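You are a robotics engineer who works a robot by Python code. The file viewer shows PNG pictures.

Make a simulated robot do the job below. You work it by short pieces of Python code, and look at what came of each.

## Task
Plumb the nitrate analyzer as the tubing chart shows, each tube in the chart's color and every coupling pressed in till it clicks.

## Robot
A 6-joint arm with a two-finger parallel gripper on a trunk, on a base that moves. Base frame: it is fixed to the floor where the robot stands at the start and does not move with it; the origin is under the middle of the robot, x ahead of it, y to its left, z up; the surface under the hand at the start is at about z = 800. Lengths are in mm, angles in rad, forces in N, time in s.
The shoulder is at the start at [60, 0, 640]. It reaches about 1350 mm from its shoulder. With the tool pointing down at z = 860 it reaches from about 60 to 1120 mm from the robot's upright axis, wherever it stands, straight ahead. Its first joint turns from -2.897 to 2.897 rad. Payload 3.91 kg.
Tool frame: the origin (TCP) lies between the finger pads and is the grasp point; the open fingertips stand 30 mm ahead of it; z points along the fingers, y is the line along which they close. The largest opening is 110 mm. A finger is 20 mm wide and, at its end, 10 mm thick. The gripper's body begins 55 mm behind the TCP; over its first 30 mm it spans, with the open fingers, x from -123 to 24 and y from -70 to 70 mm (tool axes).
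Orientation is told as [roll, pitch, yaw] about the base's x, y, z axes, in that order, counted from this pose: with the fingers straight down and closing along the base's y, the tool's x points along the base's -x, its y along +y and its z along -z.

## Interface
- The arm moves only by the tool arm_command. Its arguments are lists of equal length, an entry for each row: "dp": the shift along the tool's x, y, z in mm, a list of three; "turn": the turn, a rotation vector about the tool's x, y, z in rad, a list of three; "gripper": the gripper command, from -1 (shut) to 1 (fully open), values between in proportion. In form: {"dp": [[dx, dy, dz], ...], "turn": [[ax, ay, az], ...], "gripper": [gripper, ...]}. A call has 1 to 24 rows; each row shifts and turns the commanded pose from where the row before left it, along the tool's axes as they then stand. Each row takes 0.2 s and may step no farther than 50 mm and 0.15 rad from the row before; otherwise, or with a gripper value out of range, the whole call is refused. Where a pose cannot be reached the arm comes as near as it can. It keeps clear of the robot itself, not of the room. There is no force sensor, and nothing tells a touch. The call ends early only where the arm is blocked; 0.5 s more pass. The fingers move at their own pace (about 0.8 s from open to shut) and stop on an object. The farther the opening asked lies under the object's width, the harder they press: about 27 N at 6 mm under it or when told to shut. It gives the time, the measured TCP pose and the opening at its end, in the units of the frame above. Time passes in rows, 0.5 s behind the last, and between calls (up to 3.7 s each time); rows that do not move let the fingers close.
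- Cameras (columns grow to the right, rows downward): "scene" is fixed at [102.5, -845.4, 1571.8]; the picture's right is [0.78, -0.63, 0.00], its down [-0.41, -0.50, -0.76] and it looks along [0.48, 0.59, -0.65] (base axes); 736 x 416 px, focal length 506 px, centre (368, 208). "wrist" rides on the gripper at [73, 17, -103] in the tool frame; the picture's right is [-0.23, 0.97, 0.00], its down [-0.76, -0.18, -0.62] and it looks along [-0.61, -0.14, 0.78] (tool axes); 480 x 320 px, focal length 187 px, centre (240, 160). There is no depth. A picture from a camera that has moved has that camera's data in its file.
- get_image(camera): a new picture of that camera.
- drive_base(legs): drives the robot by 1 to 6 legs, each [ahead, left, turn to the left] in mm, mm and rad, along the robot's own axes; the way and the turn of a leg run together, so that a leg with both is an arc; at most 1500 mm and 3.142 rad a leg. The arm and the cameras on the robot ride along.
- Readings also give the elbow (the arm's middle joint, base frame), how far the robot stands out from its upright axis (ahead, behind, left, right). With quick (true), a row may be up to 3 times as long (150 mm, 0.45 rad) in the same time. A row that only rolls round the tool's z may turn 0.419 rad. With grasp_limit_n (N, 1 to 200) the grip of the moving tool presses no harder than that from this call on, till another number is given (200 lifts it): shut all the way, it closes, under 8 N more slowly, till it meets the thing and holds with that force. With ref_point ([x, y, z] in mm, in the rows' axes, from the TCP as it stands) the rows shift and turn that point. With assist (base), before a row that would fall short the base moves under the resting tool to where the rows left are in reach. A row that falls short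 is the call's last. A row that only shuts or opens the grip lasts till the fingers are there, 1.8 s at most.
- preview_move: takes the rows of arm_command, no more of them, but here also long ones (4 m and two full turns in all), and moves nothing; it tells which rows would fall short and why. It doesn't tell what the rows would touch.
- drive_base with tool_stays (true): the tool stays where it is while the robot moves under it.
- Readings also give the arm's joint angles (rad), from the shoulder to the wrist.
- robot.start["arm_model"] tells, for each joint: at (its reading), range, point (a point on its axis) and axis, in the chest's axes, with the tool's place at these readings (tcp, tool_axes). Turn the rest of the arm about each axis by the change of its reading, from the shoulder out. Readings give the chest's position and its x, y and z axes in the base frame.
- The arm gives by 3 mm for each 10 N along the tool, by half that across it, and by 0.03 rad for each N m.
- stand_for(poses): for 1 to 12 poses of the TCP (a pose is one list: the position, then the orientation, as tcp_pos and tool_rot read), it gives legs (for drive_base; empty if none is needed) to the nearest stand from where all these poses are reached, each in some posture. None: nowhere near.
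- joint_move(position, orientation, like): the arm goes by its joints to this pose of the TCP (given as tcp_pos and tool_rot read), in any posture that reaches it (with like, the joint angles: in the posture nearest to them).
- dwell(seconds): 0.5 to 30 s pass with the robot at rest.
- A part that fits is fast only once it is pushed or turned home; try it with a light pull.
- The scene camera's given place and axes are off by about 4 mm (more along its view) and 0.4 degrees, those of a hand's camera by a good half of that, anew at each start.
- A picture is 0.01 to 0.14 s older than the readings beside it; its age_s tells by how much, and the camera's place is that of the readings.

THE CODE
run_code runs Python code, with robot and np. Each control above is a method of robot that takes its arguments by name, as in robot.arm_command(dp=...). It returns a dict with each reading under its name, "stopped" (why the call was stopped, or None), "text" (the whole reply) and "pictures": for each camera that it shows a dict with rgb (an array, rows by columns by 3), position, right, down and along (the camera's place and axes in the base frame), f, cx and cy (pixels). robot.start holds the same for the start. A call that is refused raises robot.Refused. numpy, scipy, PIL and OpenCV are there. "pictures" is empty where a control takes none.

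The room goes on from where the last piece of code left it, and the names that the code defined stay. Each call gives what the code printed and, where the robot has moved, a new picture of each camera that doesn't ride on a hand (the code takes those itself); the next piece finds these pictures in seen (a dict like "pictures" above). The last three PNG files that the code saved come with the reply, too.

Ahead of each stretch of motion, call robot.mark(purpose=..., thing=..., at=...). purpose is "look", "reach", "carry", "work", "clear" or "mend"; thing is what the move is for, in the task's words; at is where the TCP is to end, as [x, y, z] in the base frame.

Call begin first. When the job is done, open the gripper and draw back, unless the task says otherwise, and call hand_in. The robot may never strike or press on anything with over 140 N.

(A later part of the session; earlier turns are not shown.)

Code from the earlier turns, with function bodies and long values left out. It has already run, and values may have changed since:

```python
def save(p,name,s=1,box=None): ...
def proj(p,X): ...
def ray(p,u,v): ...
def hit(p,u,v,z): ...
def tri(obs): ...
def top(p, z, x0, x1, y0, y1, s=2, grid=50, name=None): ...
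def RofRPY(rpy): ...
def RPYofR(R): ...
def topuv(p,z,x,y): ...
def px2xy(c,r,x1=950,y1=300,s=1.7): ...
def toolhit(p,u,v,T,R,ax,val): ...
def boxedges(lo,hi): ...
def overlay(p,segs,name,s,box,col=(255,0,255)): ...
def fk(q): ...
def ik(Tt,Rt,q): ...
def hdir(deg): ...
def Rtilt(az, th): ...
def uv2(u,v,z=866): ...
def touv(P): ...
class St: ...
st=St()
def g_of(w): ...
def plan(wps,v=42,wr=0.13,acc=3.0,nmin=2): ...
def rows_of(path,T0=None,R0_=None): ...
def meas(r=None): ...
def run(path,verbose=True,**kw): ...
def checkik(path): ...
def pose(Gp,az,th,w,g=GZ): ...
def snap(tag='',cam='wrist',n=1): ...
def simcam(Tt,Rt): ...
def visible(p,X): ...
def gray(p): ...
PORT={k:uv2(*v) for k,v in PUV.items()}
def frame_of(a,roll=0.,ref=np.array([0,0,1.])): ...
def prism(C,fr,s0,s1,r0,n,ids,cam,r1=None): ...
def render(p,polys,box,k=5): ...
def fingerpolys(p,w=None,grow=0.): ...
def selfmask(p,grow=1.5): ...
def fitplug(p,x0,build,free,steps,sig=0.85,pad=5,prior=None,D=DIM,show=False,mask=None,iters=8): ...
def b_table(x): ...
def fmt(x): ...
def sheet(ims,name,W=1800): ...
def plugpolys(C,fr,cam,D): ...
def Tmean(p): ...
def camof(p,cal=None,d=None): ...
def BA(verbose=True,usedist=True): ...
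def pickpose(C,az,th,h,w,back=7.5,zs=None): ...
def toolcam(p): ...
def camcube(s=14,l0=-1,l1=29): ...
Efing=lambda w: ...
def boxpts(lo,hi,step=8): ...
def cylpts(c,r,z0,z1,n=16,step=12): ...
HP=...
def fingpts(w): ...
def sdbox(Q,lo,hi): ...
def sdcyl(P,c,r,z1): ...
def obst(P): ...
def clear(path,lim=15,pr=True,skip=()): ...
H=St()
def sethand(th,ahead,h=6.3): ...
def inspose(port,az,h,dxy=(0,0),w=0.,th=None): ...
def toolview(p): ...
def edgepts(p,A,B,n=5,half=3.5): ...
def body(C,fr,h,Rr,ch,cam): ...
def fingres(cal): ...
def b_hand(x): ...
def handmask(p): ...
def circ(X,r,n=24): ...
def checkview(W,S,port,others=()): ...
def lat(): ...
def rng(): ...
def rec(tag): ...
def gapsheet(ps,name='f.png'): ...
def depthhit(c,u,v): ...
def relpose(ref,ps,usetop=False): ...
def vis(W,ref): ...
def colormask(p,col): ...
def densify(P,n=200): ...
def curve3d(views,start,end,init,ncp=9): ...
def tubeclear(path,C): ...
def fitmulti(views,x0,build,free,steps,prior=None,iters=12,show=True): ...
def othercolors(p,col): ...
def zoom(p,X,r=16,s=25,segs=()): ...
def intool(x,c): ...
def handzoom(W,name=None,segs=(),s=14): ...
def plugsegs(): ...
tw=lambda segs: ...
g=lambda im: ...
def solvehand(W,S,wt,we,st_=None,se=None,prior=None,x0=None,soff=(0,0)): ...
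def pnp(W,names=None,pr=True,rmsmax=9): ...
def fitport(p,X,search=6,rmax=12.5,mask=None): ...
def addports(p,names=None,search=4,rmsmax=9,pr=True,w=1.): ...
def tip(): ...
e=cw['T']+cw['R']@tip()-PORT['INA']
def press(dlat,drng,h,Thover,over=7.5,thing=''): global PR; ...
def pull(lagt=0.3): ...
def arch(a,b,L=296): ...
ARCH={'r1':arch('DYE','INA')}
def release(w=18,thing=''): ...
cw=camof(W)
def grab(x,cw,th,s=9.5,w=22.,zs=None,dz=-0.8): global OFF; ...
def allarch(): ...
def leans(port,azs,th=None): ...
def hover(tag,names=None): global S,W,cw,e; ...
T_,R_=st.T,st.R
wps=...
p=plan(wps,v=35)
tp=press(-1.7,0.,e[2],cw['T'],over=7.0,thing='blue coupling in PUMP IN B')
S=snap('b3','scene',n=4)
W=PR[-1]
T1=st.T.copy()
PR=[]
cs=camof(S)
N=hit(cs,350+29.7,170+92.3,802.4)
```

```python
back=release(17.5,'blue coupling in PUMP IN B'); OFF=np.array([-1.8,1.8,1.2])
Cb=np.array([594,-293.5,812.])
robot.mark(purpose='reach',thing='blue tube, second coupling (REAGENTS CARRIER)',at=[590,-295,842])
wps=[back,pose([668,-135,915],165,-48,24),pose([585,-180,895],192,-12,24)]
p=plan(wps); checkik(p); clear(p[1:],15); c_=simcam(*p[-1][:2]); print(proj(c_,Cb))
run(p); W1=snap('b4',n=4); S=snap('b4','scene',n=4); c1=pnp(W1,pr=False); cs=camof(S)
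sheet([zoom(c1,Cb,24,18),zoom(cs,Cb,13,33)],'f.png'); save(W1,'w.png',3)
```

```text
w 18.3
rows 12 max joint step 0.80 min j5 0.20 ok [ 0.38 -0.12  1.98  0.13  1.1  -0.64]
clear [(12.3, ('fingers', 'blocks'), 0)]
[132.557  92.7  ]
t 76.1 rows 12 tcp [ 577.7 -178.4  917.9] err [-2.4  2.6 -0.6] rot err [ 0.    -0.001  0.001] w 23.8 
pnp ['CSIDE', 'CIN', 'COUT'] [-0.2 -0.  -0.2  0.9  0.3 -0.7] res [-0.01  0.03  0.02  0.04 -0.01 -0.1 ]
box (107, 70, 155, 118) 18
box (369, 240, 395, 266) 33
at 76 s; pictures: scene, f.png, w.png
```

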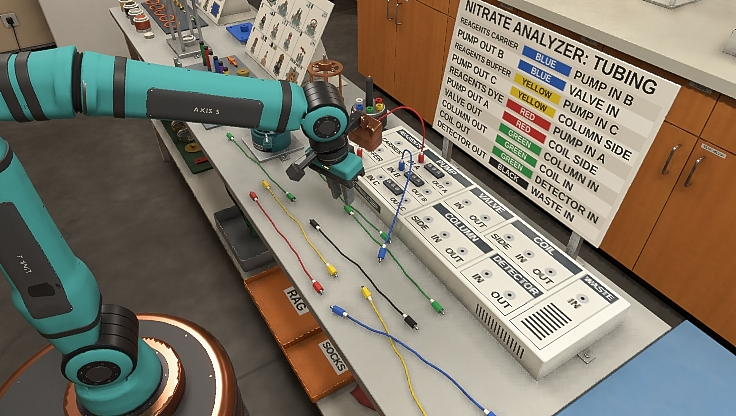

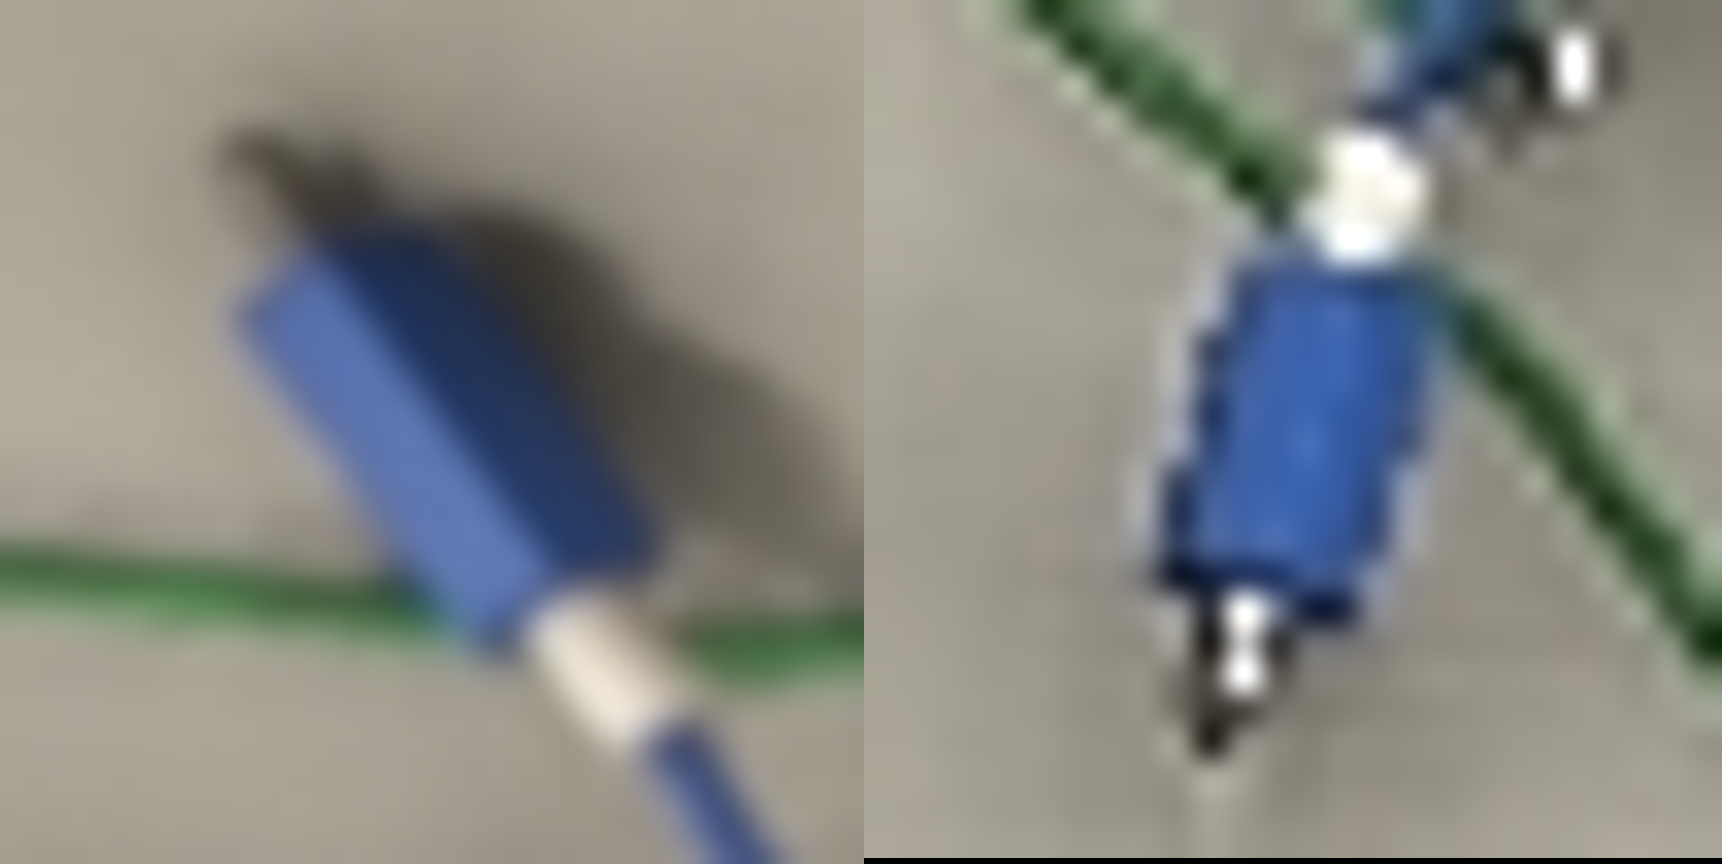

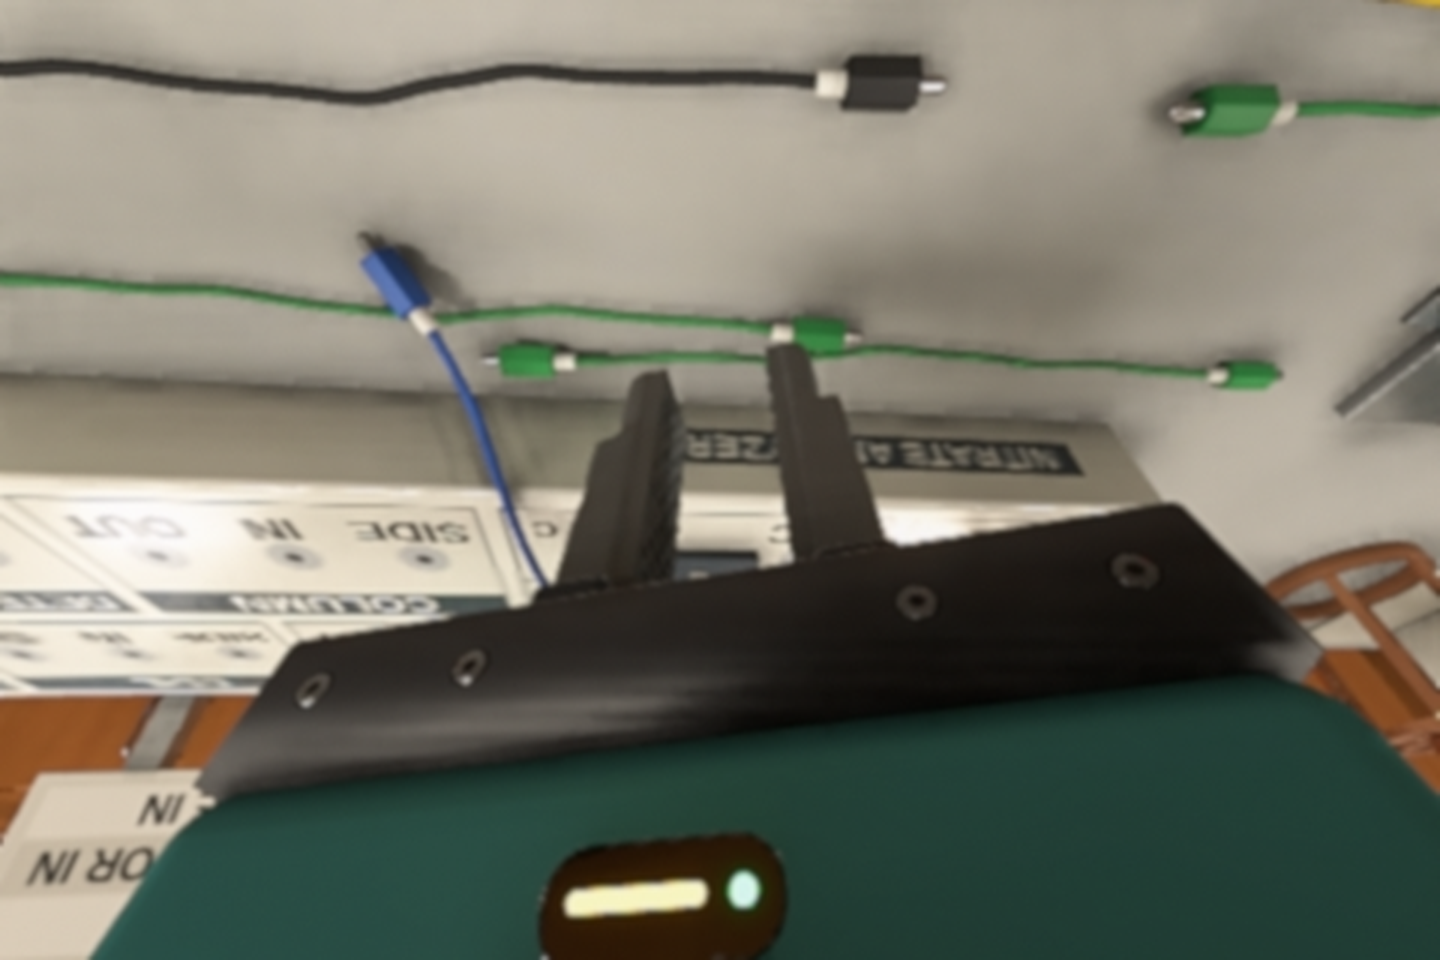

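```python
def ends2pose(obs_t,obs_e):
    t,rt=tri(obs_t); e_,re=tri(obs_e); d=t-e_; L=np.linalg.norm(d); a=d/L; C=(t+e_)/2-0.15*a
    x=dict(x=C[0],y=C[1],z=C[2],az=np.degrees(np.arctan2(a[1],a[0]))%360,el=np.degrees(np.arcsin(a[2])),roll=0.); print('ends',t.round(1),e_.round(1),'len %.1f'%L,np.round(rt+re,1).tolist(),fmt(x)); return x
def fitfree(views,x,col,rolls=(0,20,40)):
    vs=[(c,.85,4,selfmask(c)|othercolors(c,col),1) if c['cam']=='wrist' else (c,.4,3,othercolors(c,col),1) for c in views]; out=[]
    for r in rolls:
        y_=fitmulti(vs,dict(x,roll=float(r)),b_table,['x','y','z','az','el','roll'],[.3,.3,.4,1.5,1.5,5],iters=8); print(fmt(y_)); out.append(y_)
    y_=min(out,key=lambda q:q['rms'][0]); sheet(y_['img'],'f.png'); return y_
x=ends2pose([(c1,107+245/18,70+150/18),(cs,369+(1218-864)/33,240+735/33)],[(c1,107+665/18,70+722/18),(cs,369+(1385-864)/33,240+135/33)])
xf=fitfree([c1,cs],x,'blue')
```

```text
ends [ 580.7 -302.1  800.8] [ 609.1 -283.2  820.6] len 39.4 [[-0.0, -0.1], [0.0, -0.1], [0.1, 0.7], [-0.3, 0.3]] {'x': 595.01, 'y': -292.55, 'z': 810.79, 'az': 213.67, 'el': -30.07, 'roll': 0.0}
{'x': 595.59, 'y': -292.38, 'z': 810.32, 'az': 212.55, 'el': -35.03, 'roll': 7.31, 'rms': [14.64, 30.25], 'sd': [0.16, 0.13, 0.22, 0.71, 0.74, 1.72]}
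{'x': 595.46, 'y': -292.66, 'z': 810.46, 'az': 211.73, 'el': -32.89, 'roll': 11.64, 'rms': [14.4, 30.03], 'sd': [0.15, 0.13, 0.2, 0.72, 0.79, 1.53]}
{'x': 595.56, 'y': -292.57, 'z': 810.36, 'az': 211.8, 'el': -33.64, 'roll': 11.56, 'rms': [14.51, 30.05], 'sd': [0.15, 0.12, 0.22, 0.7, 0.79, 1.5]}
at 76 s; pictures: f.png
```

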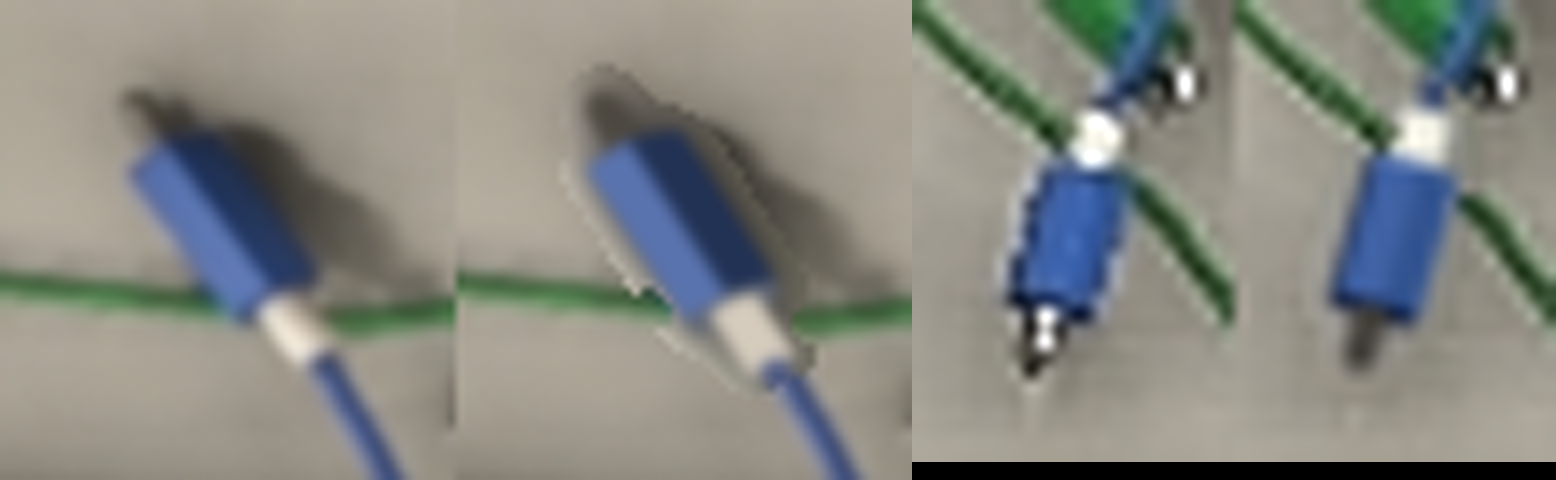

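```python
def slantpose(x,threl,s,h,w,up=0.):
    a=b_table(x)[1][0]; beta=-x['el']; Rt=Rtilt(x['az'],threl-beta); sethand(threl,s,h); H.y=0.6
    return (np.array([x['x'],x['y'],x['z']])-Rt@H.c-OFF-Rt[:,2]*up,Rt,w)
xs=dict(x=595.3,y=-292.6,z=811.3,az=212.5,el=-32.)
OFF=np.array([-1.8,2.0,1.2])
p=plan([slantpose(xs,26,10,5.5,25,45),slantpose(xs,26,10,5.5,25,0)],v=30); checkik(p); clear(p,15)
run(p)
W=snap('b5',n=4); S=snap('b5','scene',n=4); cw,cs=camof(W),camof(S)
sheet([handzoom(W,None,plugsegs(),11),zoom(cs,Cb,22,20)],'f.png'); print('H.c world',cw['T']+cw['R']@H.c)
```

```text
rows 9 max joint step 0.11 min j5 1.10 ok [ 0.54  0.07  1.93  0.1   1.1  -1.15]
clear [(9.8, ('fingers', 'table'), 8)]
t 78.4 rows 9 tcp [ 594.3 -295.6  839.8] err [-1.4 -0.1  0.3] rot err [-0.     0.001 -0.001] w 25.0 
box (360, 231, 404, 275) 20
H.c world [ 595.917 -293.881  811.182]
at 78 s; pictures: scene, f.png
```

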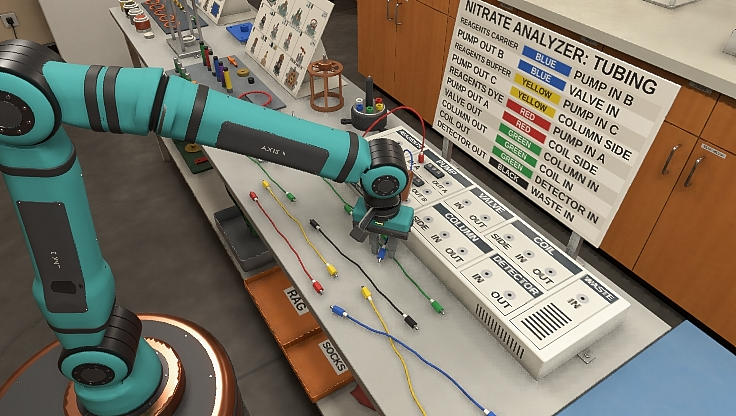

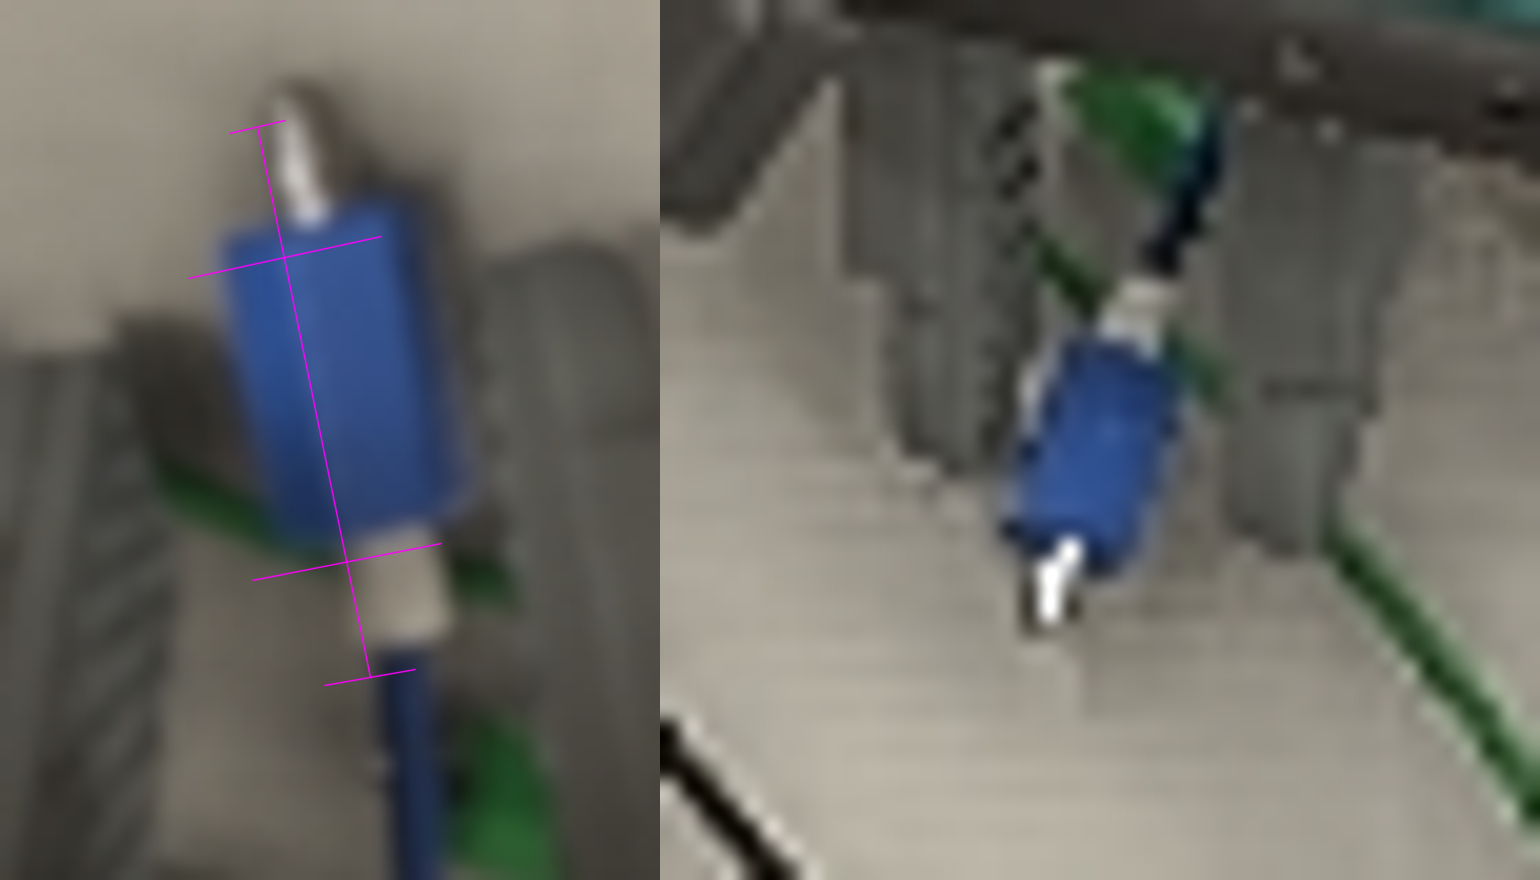

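```python
T1=st.T+st.R@(H.a*2.2+[0,2.2,0])
run([(T1,st.R,25.),(T1,st.R,25.),(T1,st.R,0.),(T1,st.R,0.)])
W=snap('b6',n=4); S=snap('b6','scene',n=4); cw,cs=camof(W),camof(S)
sheet([handzoom(W,None,plugsegs(),11),zoom(cs,Cb,22,20)],'f.png')
H.port='CARRIER'; leans('CARRIER',(105,112,120,128,135))
```

```text
t 79.7 rows 4 tcp [ 591.6 -294.   840.3] err [-1.3  0.7  1.9] rot err [-0.     0.001 -0.001] w 13.1 
box (360, 231, 404, 275) 20
105 j [-1.19  1.31  1.98] [] tube (54.6, 'body')
112 j [-1.24  1.2   1.96] [] tube (44.6, 'body')
120 j [-1.3   1.07  1.93] [] tube (34.5, 'body')
128 j [-1.37  0.93  1.91] [] tube (24.6, 'body')
135 j [-1.44  0.81  1.9 ] [(5.5, 'body', 'plugs')] tube (14.5, 'body')
at 80 s; pictures: scene, f.png
```

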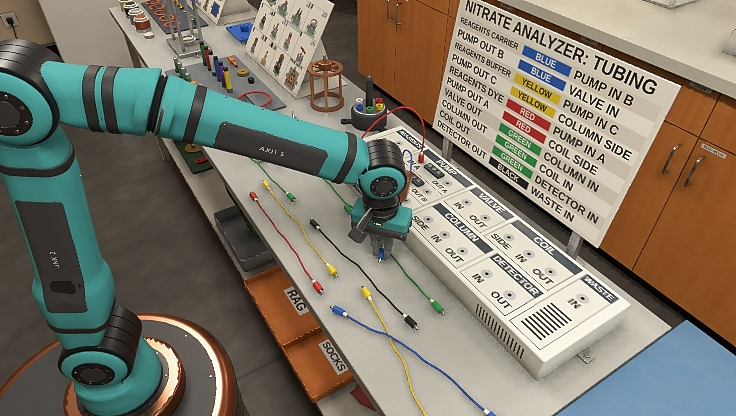

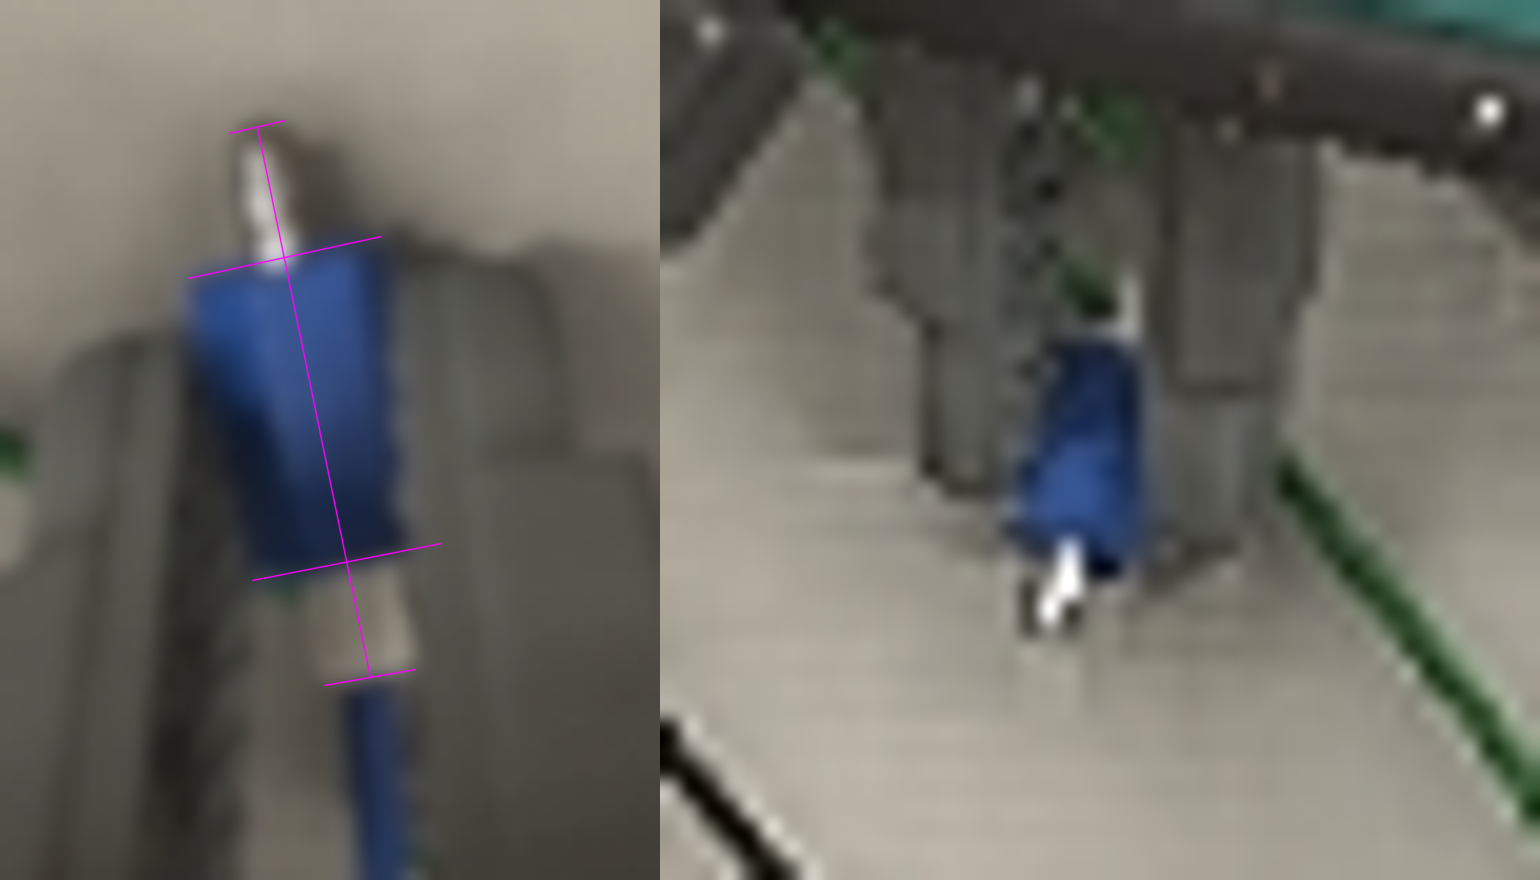

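```python
sethand(24,9.6,6.0); OFF=np.array([-1.2,1.6,0.8])
T_,R_=st.T,st.R
robot.mark(purpose='carry',thing='blue tube coupling to REAGENTS CARRIER',at=inspose('CARRIER',122,-9)[0].round().tolist())
wps=[(T_+[0,0,40],R_,0.),pose(uv2(215,-30,945),185,-15,0),pose(uv2(90,10,1000),145,-35,0),pose(uv2(32,95,975),124,-56,0),inspose('CARRIER',122,45,dxy=(-6,6)),inspose('CARRIER',122,12)]
p=plan(wps,v=36); checkik(p); clear(p[2:],20); print([tubeclear([q],ARCH['r1'])[0] for q in p])
run(p); hover('b7'); save(S,'s.png',6,(290,60,470,240))
```

```text
rows 21 max joint step 0.25 min j5 0.93 ok [-0.18  0.23  1.83 -1.34  1.06  1.92]
clear []
[162.0, 159.2, 148.7, 125.3, 106.9, 95.3, 92.1, 96.4, 102.6, 85.3, 70.3, 56.7, 42.6, 31.3, 23.9, 19.6, 38.0, 52.1, 35.6, 31.5, 31.2]
t 85.2 rows 21 tcp [832.2 -36.8 902.3] err [-0.6  2.  -1.6] rot err [0.002 0.001 0.001] w 13.1 
no ports
lat -0.22 rng 0.16 z 9.80 off [-1.3  1.3 -1.4]
tip-port [-0.1  -0.25  9.8 ] axis [-0.001  0.002 -1.   ]
at 85 s; pictures: scene, f.png, s.png
```

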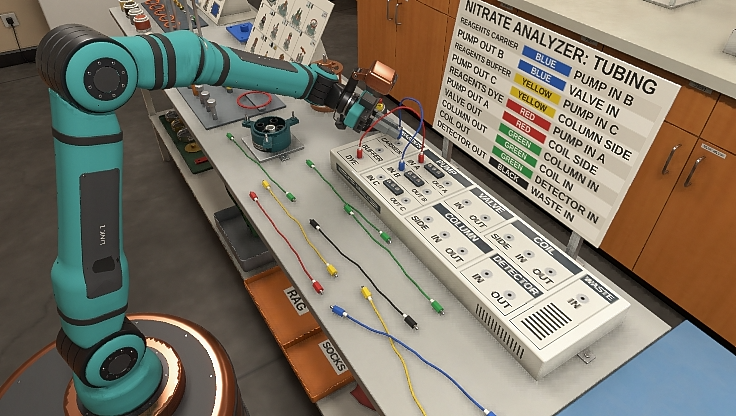

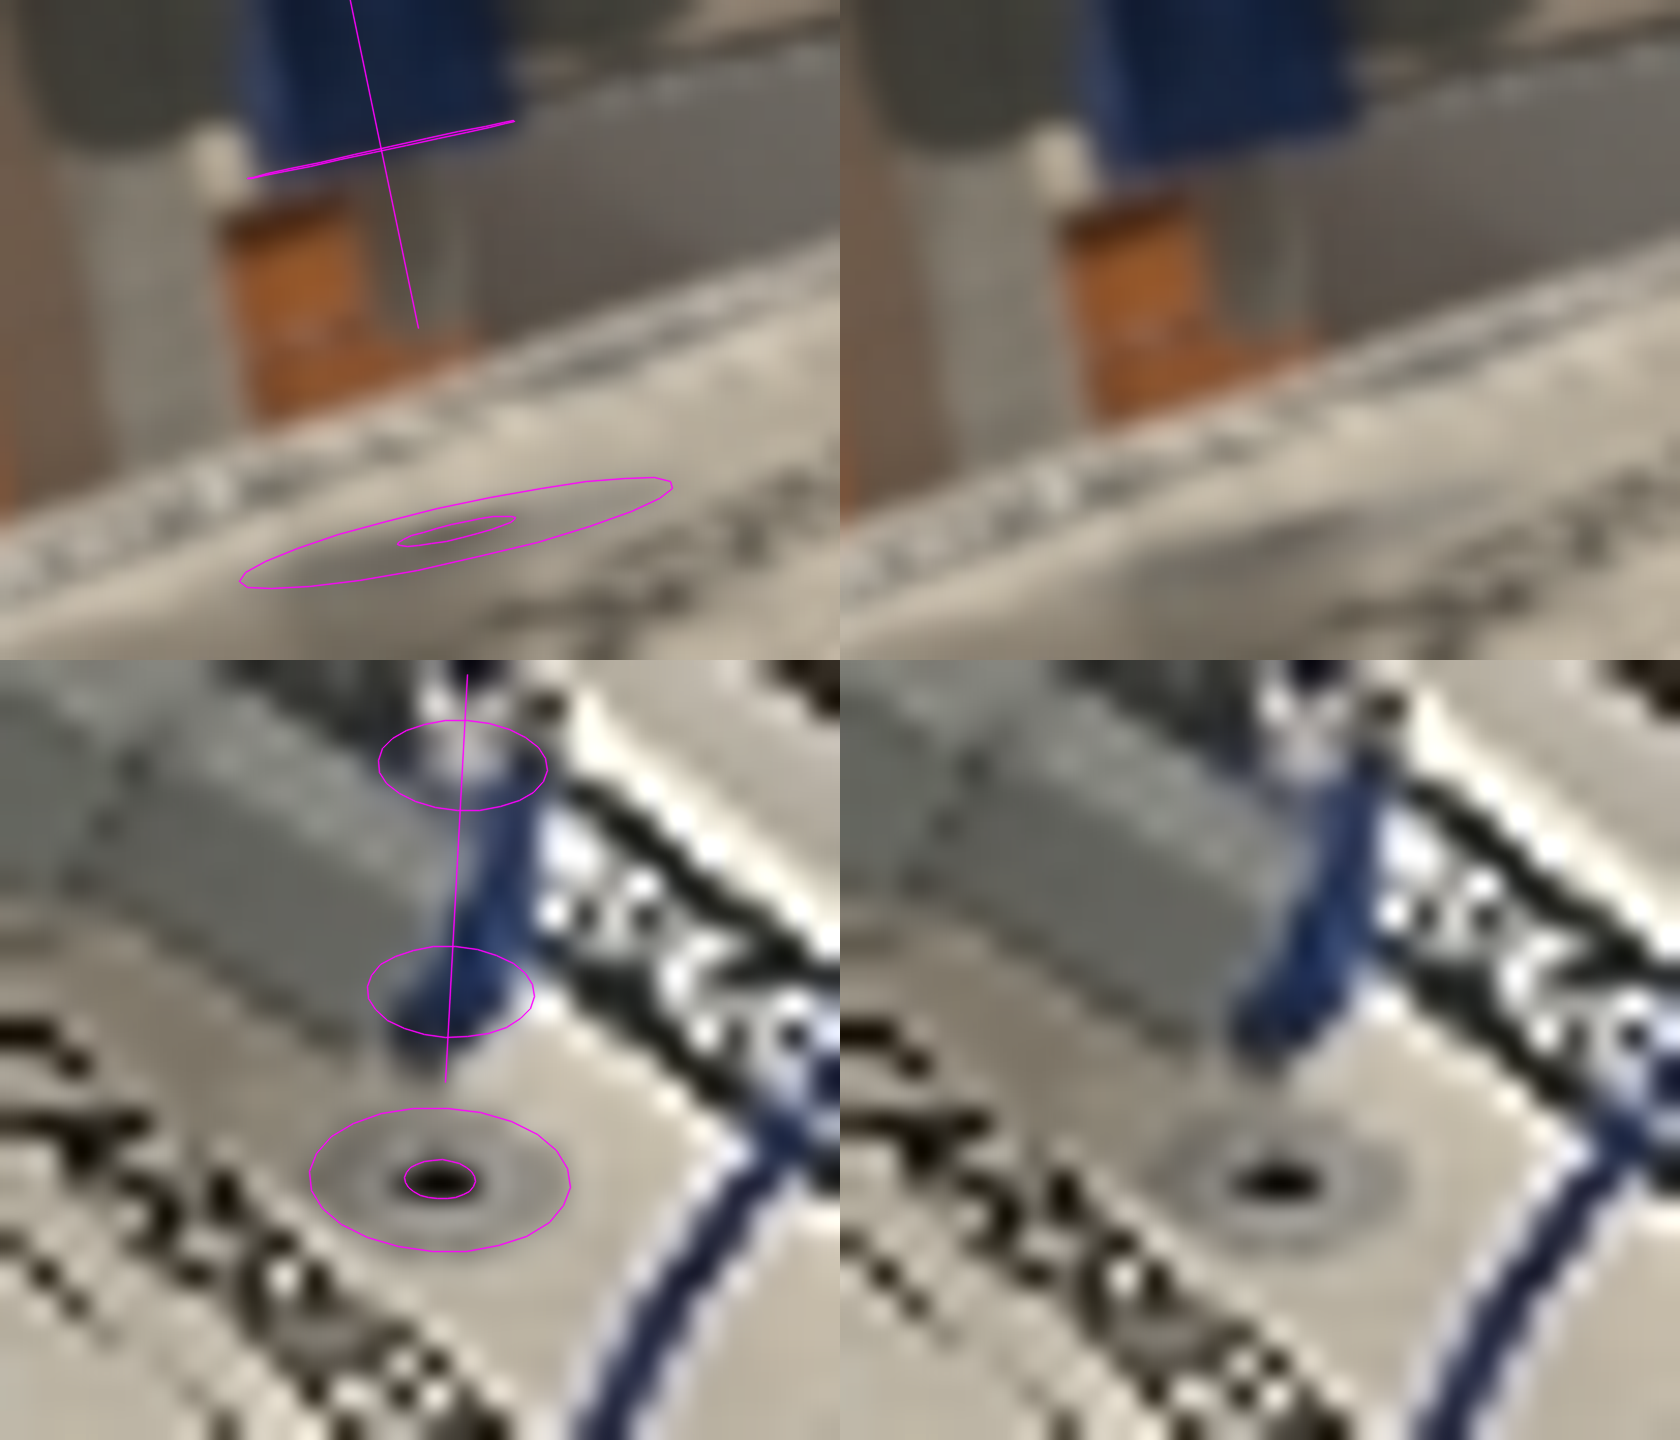

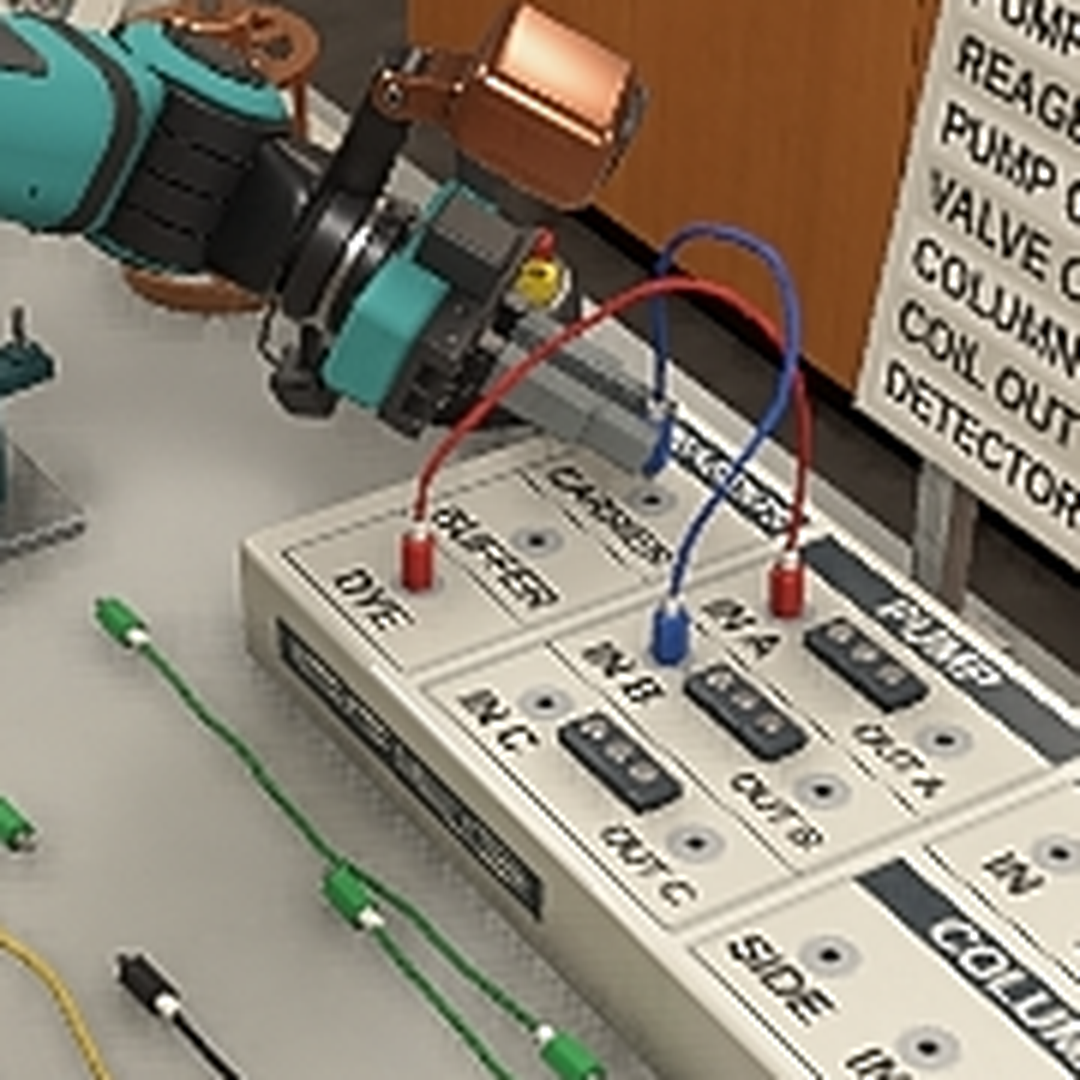

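```python
def finish(dlat,drng,thing):
    offz=(cw['T']-st.T)[2]
    tp=press(dlat,drng,e[2],cw['T'],over=8.2-offz,thing=thing)
    if tp<-7.3: pull(0.2)
    else: gapsheet(PR)
finish(0.2,0.7,'blue coupling in REAGENTS CARRIER')
```

```text
press cmd z 875.6 lag 8.39 lat 0.06 rng -3.00 pitch -0.0251 tip [ 0.78 -0.1  -8.01] w 13.1
pull cmd z 883.9 lag -0.18 lat -0.45 rng -2.10 pitch -0.0111 tip [ 0.54 -0.79 -8.62] w 13.0
at 88 s; pictures: scene, f.png
```

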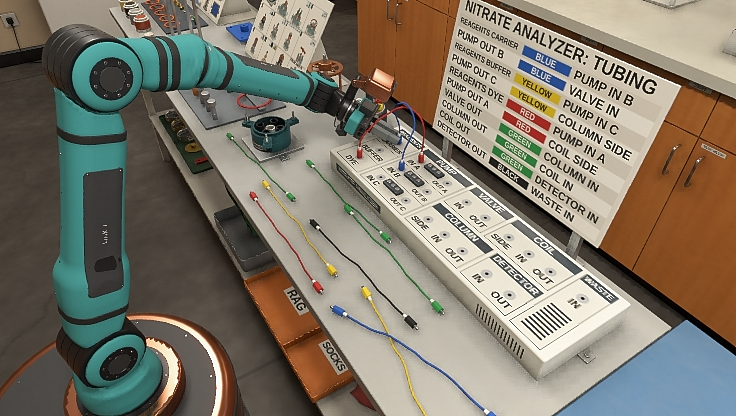

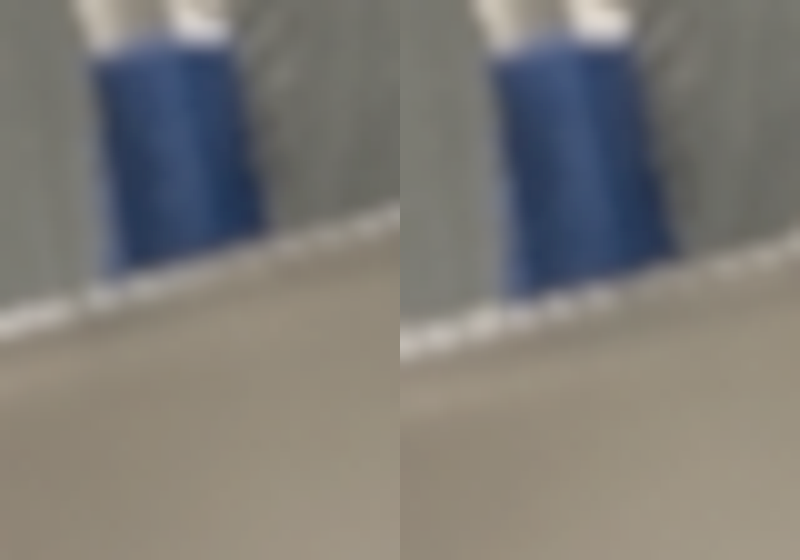

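```python
back=release(22,'blue coupling in REAGENTS CARRIER'); ARCH['b1']=arch('INB','CARRIER')
p=plan([(back[0]+[0,0,8],back[1],22.)],v=20); run(p)
W=snap('b8',n=4); cw=pnp(W,pr=False)
def seatview(cw,ports,r=26,s=11):
    ims=[]
    for k in ports:
        X=PORT[k]; ims.append(g(zoom(cw,X+[0,0,12],r,s,circ(X+[0,0,22],7.3)+circ(X,7.3)[:0]+[(X+[0,0,31],X+[0,0,34])]))[::-1,::-1])
    sheet(ims,'f.png',1800)
seatview(cw,['CARRIER','INA','INB'])
```

```text
w 22.3
t 89.8 rows 5 tcp [814.7  -9.7 906.1] err [-1.7  2.5  0.6] rot err [-0.002  0.002  0.005] w 22.3 
no ports
box (214, 77, 266, 129) 11
box (175, 88, 227, 140) 11
box (131, 97, 183, 149) 11
at 90 s; pictures: scene, f.png
```

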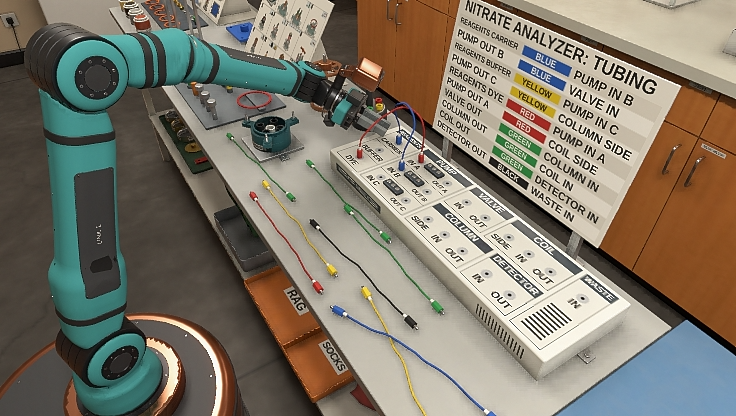

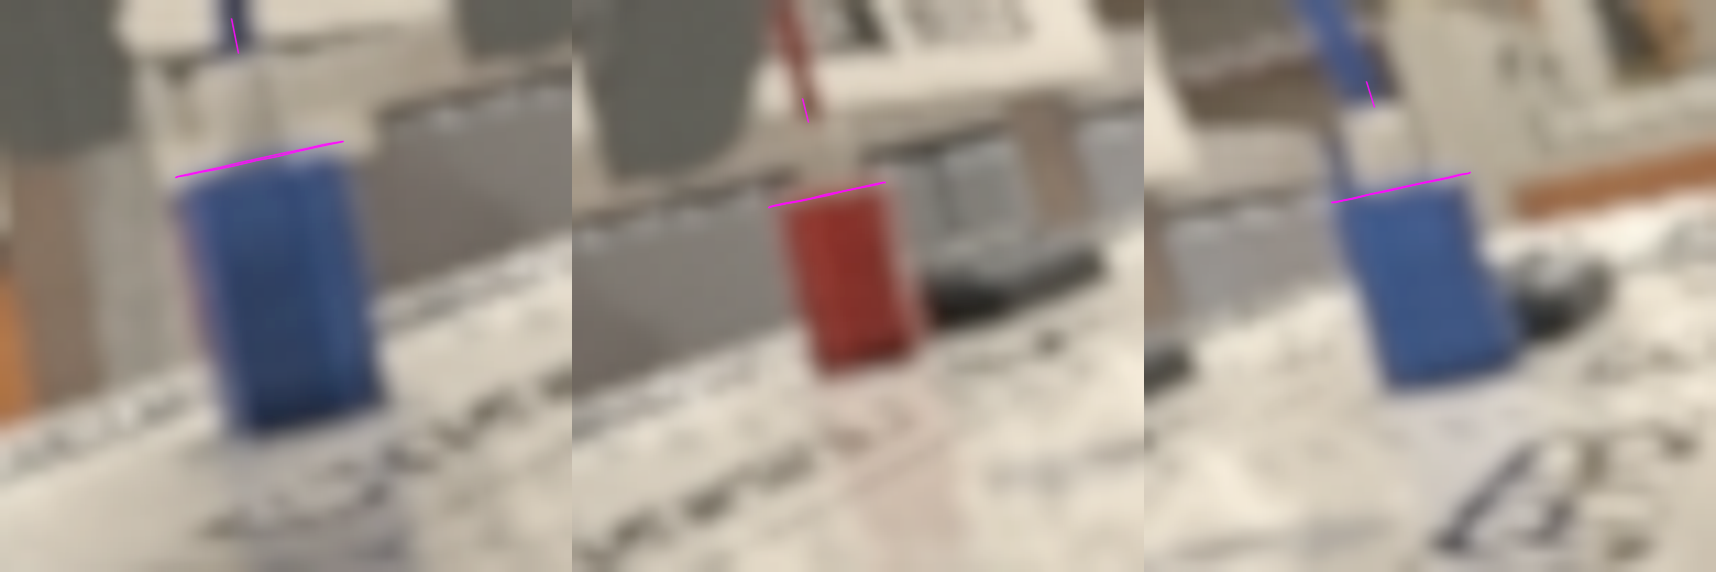

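```python
import inspect, types
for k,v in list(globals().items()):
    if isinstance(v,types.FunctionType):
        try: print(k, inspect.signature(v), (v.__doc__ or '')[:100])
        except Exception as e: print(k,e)
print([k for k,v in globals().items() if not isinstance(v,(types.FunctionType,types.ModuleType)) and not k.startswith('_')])
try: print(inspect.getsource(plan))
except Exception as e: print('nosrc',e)
```

```text
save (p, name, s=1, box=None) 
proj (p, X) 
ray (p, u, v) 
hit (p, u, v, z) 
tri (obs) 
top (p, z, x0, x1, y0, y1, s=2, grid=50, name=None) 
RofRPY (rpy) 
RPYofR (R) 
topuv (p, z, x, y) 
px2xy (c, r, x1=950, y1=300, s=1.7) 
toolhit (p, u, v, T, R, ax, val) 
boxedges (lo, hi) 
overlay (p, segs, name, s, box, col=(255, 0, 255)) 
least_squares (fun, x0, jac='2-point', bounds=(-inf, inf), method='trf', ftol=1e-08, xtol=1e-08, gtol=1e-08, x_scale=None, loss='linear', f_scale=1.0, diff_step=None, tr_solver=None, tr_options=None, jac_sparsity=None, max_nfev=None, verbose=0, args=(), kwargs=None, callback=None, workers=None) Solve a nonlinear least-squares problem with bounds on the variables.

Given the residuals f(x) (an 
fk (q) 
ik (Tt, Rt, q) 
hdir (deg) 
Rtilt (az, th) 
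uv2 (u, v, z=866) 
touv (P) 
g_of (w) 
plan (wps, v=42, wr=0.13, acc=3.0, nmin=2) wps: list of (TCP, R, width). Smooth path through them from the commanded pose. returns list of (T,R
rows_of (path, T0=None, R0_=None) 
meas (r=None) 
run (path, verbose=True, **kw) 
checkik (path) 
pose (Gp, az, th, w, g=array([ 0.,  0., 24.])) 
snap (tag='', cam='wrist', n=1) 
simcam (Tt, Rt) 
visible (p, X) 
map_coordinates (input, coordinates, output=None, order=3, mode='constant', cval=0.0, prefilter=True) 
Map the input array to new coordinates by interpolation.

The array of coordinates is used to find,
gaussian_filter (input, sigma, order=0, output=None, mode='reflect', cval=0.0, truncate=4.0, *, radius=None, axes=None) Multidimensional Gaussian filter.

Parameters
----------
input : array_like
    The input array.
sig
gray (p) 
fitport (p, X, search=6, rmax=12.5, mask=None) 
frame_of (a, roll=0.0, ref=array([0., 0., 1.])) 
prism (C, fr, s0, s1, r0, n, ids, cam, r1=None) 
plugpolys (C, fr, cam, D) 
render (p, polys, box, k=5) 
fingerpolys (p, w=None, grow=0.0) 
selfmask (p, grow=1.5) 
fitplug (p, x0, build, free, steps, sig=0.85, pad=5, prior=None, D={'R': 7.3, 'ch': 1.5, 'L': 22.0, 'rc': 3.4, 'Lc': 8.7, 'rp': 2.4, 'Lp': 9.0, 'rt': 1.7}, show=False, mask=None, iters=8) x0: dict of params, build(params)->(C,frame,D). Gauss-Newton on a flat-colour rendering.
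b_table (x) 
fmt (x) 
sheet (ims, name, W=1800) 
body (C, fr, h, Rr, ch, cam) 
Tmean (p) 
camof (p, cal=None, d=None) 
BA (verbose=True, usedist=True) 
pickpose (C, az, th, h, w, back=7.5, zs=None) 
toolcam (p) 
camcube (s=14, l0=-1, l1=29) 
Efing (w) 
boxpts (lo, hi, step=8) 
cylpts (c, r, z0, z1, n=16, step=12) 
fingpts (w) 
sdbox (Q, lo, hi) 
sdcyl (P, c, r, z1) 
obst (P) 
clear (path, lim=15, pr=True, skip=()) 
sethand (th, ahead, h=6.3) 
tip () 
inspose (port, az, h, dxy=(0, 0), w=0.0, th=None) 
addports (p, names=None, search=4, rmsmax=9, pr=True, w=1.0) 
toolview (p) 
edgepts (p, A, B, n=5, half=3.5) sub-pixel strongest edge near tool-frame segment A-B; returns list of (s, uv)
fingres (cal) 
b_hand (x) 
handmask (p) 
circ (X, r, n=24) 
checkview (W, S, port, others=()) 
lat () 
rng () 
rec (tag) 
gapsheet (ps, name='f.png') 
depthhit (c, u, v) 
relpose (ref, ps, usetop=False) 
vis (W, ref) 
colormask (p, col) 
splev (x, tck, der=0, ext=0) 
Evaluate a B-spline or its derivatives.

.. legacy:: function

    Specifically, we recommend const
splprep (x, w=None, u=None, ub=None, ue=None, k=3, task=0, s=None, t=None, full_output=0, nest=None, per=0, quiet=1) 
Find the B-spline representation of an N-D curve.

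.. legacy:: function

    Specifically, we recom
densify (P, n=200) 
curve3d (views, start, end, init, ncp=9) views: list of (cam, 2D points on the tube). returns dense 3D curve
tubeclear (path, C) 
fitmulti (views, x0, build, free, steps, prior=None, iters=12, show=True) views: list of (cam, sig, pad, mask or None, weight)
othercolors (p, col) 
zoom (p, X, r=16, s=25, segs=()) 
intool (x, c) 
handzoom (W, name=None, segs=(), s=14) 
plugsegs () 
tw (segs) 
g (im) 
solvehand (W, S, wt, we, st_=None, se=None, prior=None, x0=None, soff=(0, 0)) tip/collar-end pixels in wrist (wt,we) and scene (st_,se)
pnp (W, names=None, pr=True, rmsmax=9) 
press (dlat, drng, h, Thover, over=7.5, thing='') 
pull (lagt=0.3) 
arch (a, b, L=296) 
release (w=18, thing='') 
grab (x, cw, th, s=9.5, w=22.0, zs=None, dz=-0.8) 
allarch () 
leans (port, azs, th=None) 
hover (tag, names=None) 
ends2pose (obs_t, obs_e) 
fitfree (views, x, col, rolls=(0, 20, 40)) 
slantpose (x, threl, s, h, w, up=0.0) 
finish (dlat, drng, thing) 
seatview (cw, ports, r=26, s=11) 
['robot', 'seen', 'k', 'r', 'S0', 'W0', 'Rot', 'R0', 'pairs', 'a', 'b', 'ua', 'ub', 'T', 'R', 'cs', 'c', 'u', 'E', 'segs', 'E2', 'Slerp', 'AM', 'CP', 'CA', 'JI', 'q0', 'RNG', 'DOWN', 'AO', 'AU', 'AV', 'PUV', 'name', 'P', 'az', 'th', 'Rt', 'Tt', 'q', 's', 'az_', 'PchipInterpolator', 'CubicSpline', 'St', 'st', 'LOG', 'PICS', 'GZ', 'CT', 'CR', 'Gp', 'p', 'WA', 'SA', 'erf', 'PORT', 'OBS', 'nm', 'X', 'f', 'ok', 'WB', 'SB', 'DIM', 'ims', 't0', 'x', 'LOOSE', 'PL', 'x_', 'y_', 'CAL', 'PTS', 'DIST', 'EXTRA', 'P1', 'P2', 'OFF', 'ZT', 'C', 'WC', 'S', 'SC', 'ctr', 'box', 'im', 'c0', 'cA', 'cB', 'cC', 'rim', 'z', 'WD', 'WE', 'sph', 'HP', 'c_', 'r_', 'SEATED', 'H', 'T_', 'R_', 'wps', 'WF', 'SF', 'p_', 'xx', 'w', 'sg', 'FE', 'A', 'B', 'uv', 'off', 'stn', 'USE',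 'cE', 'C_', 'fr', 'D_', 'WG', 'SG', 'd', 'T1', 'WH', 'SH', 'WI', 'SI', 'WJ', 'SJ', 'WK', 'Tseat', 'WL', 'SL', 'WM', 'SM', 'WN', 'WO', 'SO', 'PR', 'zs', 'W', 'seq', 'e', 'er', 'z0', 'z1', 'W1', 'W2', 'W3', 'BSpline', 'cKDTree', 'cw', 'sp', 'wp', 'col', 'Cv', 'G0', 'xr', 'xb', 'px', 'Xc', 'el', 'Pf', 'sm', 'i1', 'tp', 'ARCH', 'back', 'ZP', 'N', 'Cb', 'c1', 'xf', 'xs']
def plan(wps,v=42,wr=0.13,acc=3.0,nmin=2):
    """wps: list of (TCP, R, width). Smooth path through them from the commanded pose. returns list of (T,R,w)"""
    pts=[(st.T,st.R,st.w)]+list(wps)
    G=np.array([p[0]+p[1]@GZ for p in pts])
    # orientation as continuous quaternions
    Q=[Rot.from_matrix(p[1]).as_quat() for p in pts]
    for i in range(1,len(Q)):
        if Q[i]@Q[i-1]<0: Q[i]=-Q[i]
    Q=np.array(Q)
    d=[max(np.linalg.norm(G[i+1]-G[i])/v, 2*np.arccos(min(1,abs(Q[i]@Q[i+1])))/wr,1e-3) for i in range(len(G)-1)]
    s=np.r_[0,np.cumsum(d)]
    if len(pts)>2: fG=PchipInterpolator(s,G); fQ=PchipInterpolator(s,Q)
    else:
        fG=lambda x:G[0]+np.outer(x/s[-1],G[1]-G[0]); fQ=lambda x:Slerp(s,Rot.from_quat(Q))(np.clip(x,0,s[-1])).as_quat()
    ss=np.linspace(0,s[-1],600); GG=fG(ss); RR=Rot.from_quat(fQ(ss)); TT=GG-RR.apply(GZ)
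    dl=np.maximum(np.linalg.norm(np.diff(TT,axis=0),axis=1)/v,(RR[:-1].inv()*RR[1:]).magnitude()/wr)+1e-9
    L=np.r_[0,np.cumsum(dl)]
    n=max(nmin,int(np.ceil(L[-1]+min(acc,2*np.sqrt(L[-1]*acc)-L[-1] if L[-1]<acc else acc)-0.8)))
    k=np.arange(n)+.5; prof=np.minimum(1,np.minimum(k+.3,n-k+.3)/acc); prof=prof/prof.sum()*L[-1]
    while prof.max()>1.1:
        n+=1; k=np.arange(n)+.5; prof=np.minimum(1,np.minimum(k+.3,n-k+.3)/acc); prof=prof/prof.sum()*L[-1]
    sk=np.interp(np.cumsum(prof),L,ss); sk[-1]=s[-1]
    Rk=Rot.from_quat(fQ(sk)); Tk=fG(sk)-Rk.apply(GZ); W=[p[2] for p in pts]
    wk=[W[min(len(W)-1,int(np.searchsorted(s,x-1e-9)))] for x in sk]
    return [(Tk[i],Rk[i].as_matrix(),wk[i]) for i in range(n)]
at 90 s; pictures: none, as the robot has not moved
```

```python
print({k:(v.min(0).round(),v.max(0).round()) for k,v in HP.items()})
S=snap('now','scene',n=4); save(S,'s.png',2.5)
```

```text
{'body': (array([ -24.,  -57., -100.]), array([ 24.,  57., -55.])), 'motor': (array([ -50.,  -18., -105.]), array([-24.,  18., -62.])), 'copper': (array([-124.,  -32., -110.]), array([-84.,  36., -48.])), 'cam': (array([  25.,    4., -135.]), array([100.,  35., -96.])), 'wrist': (array([ -68.,  -68., -273.]), array([  68.,   68., -100.]))}
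at 90 s; pictures: s.png
```

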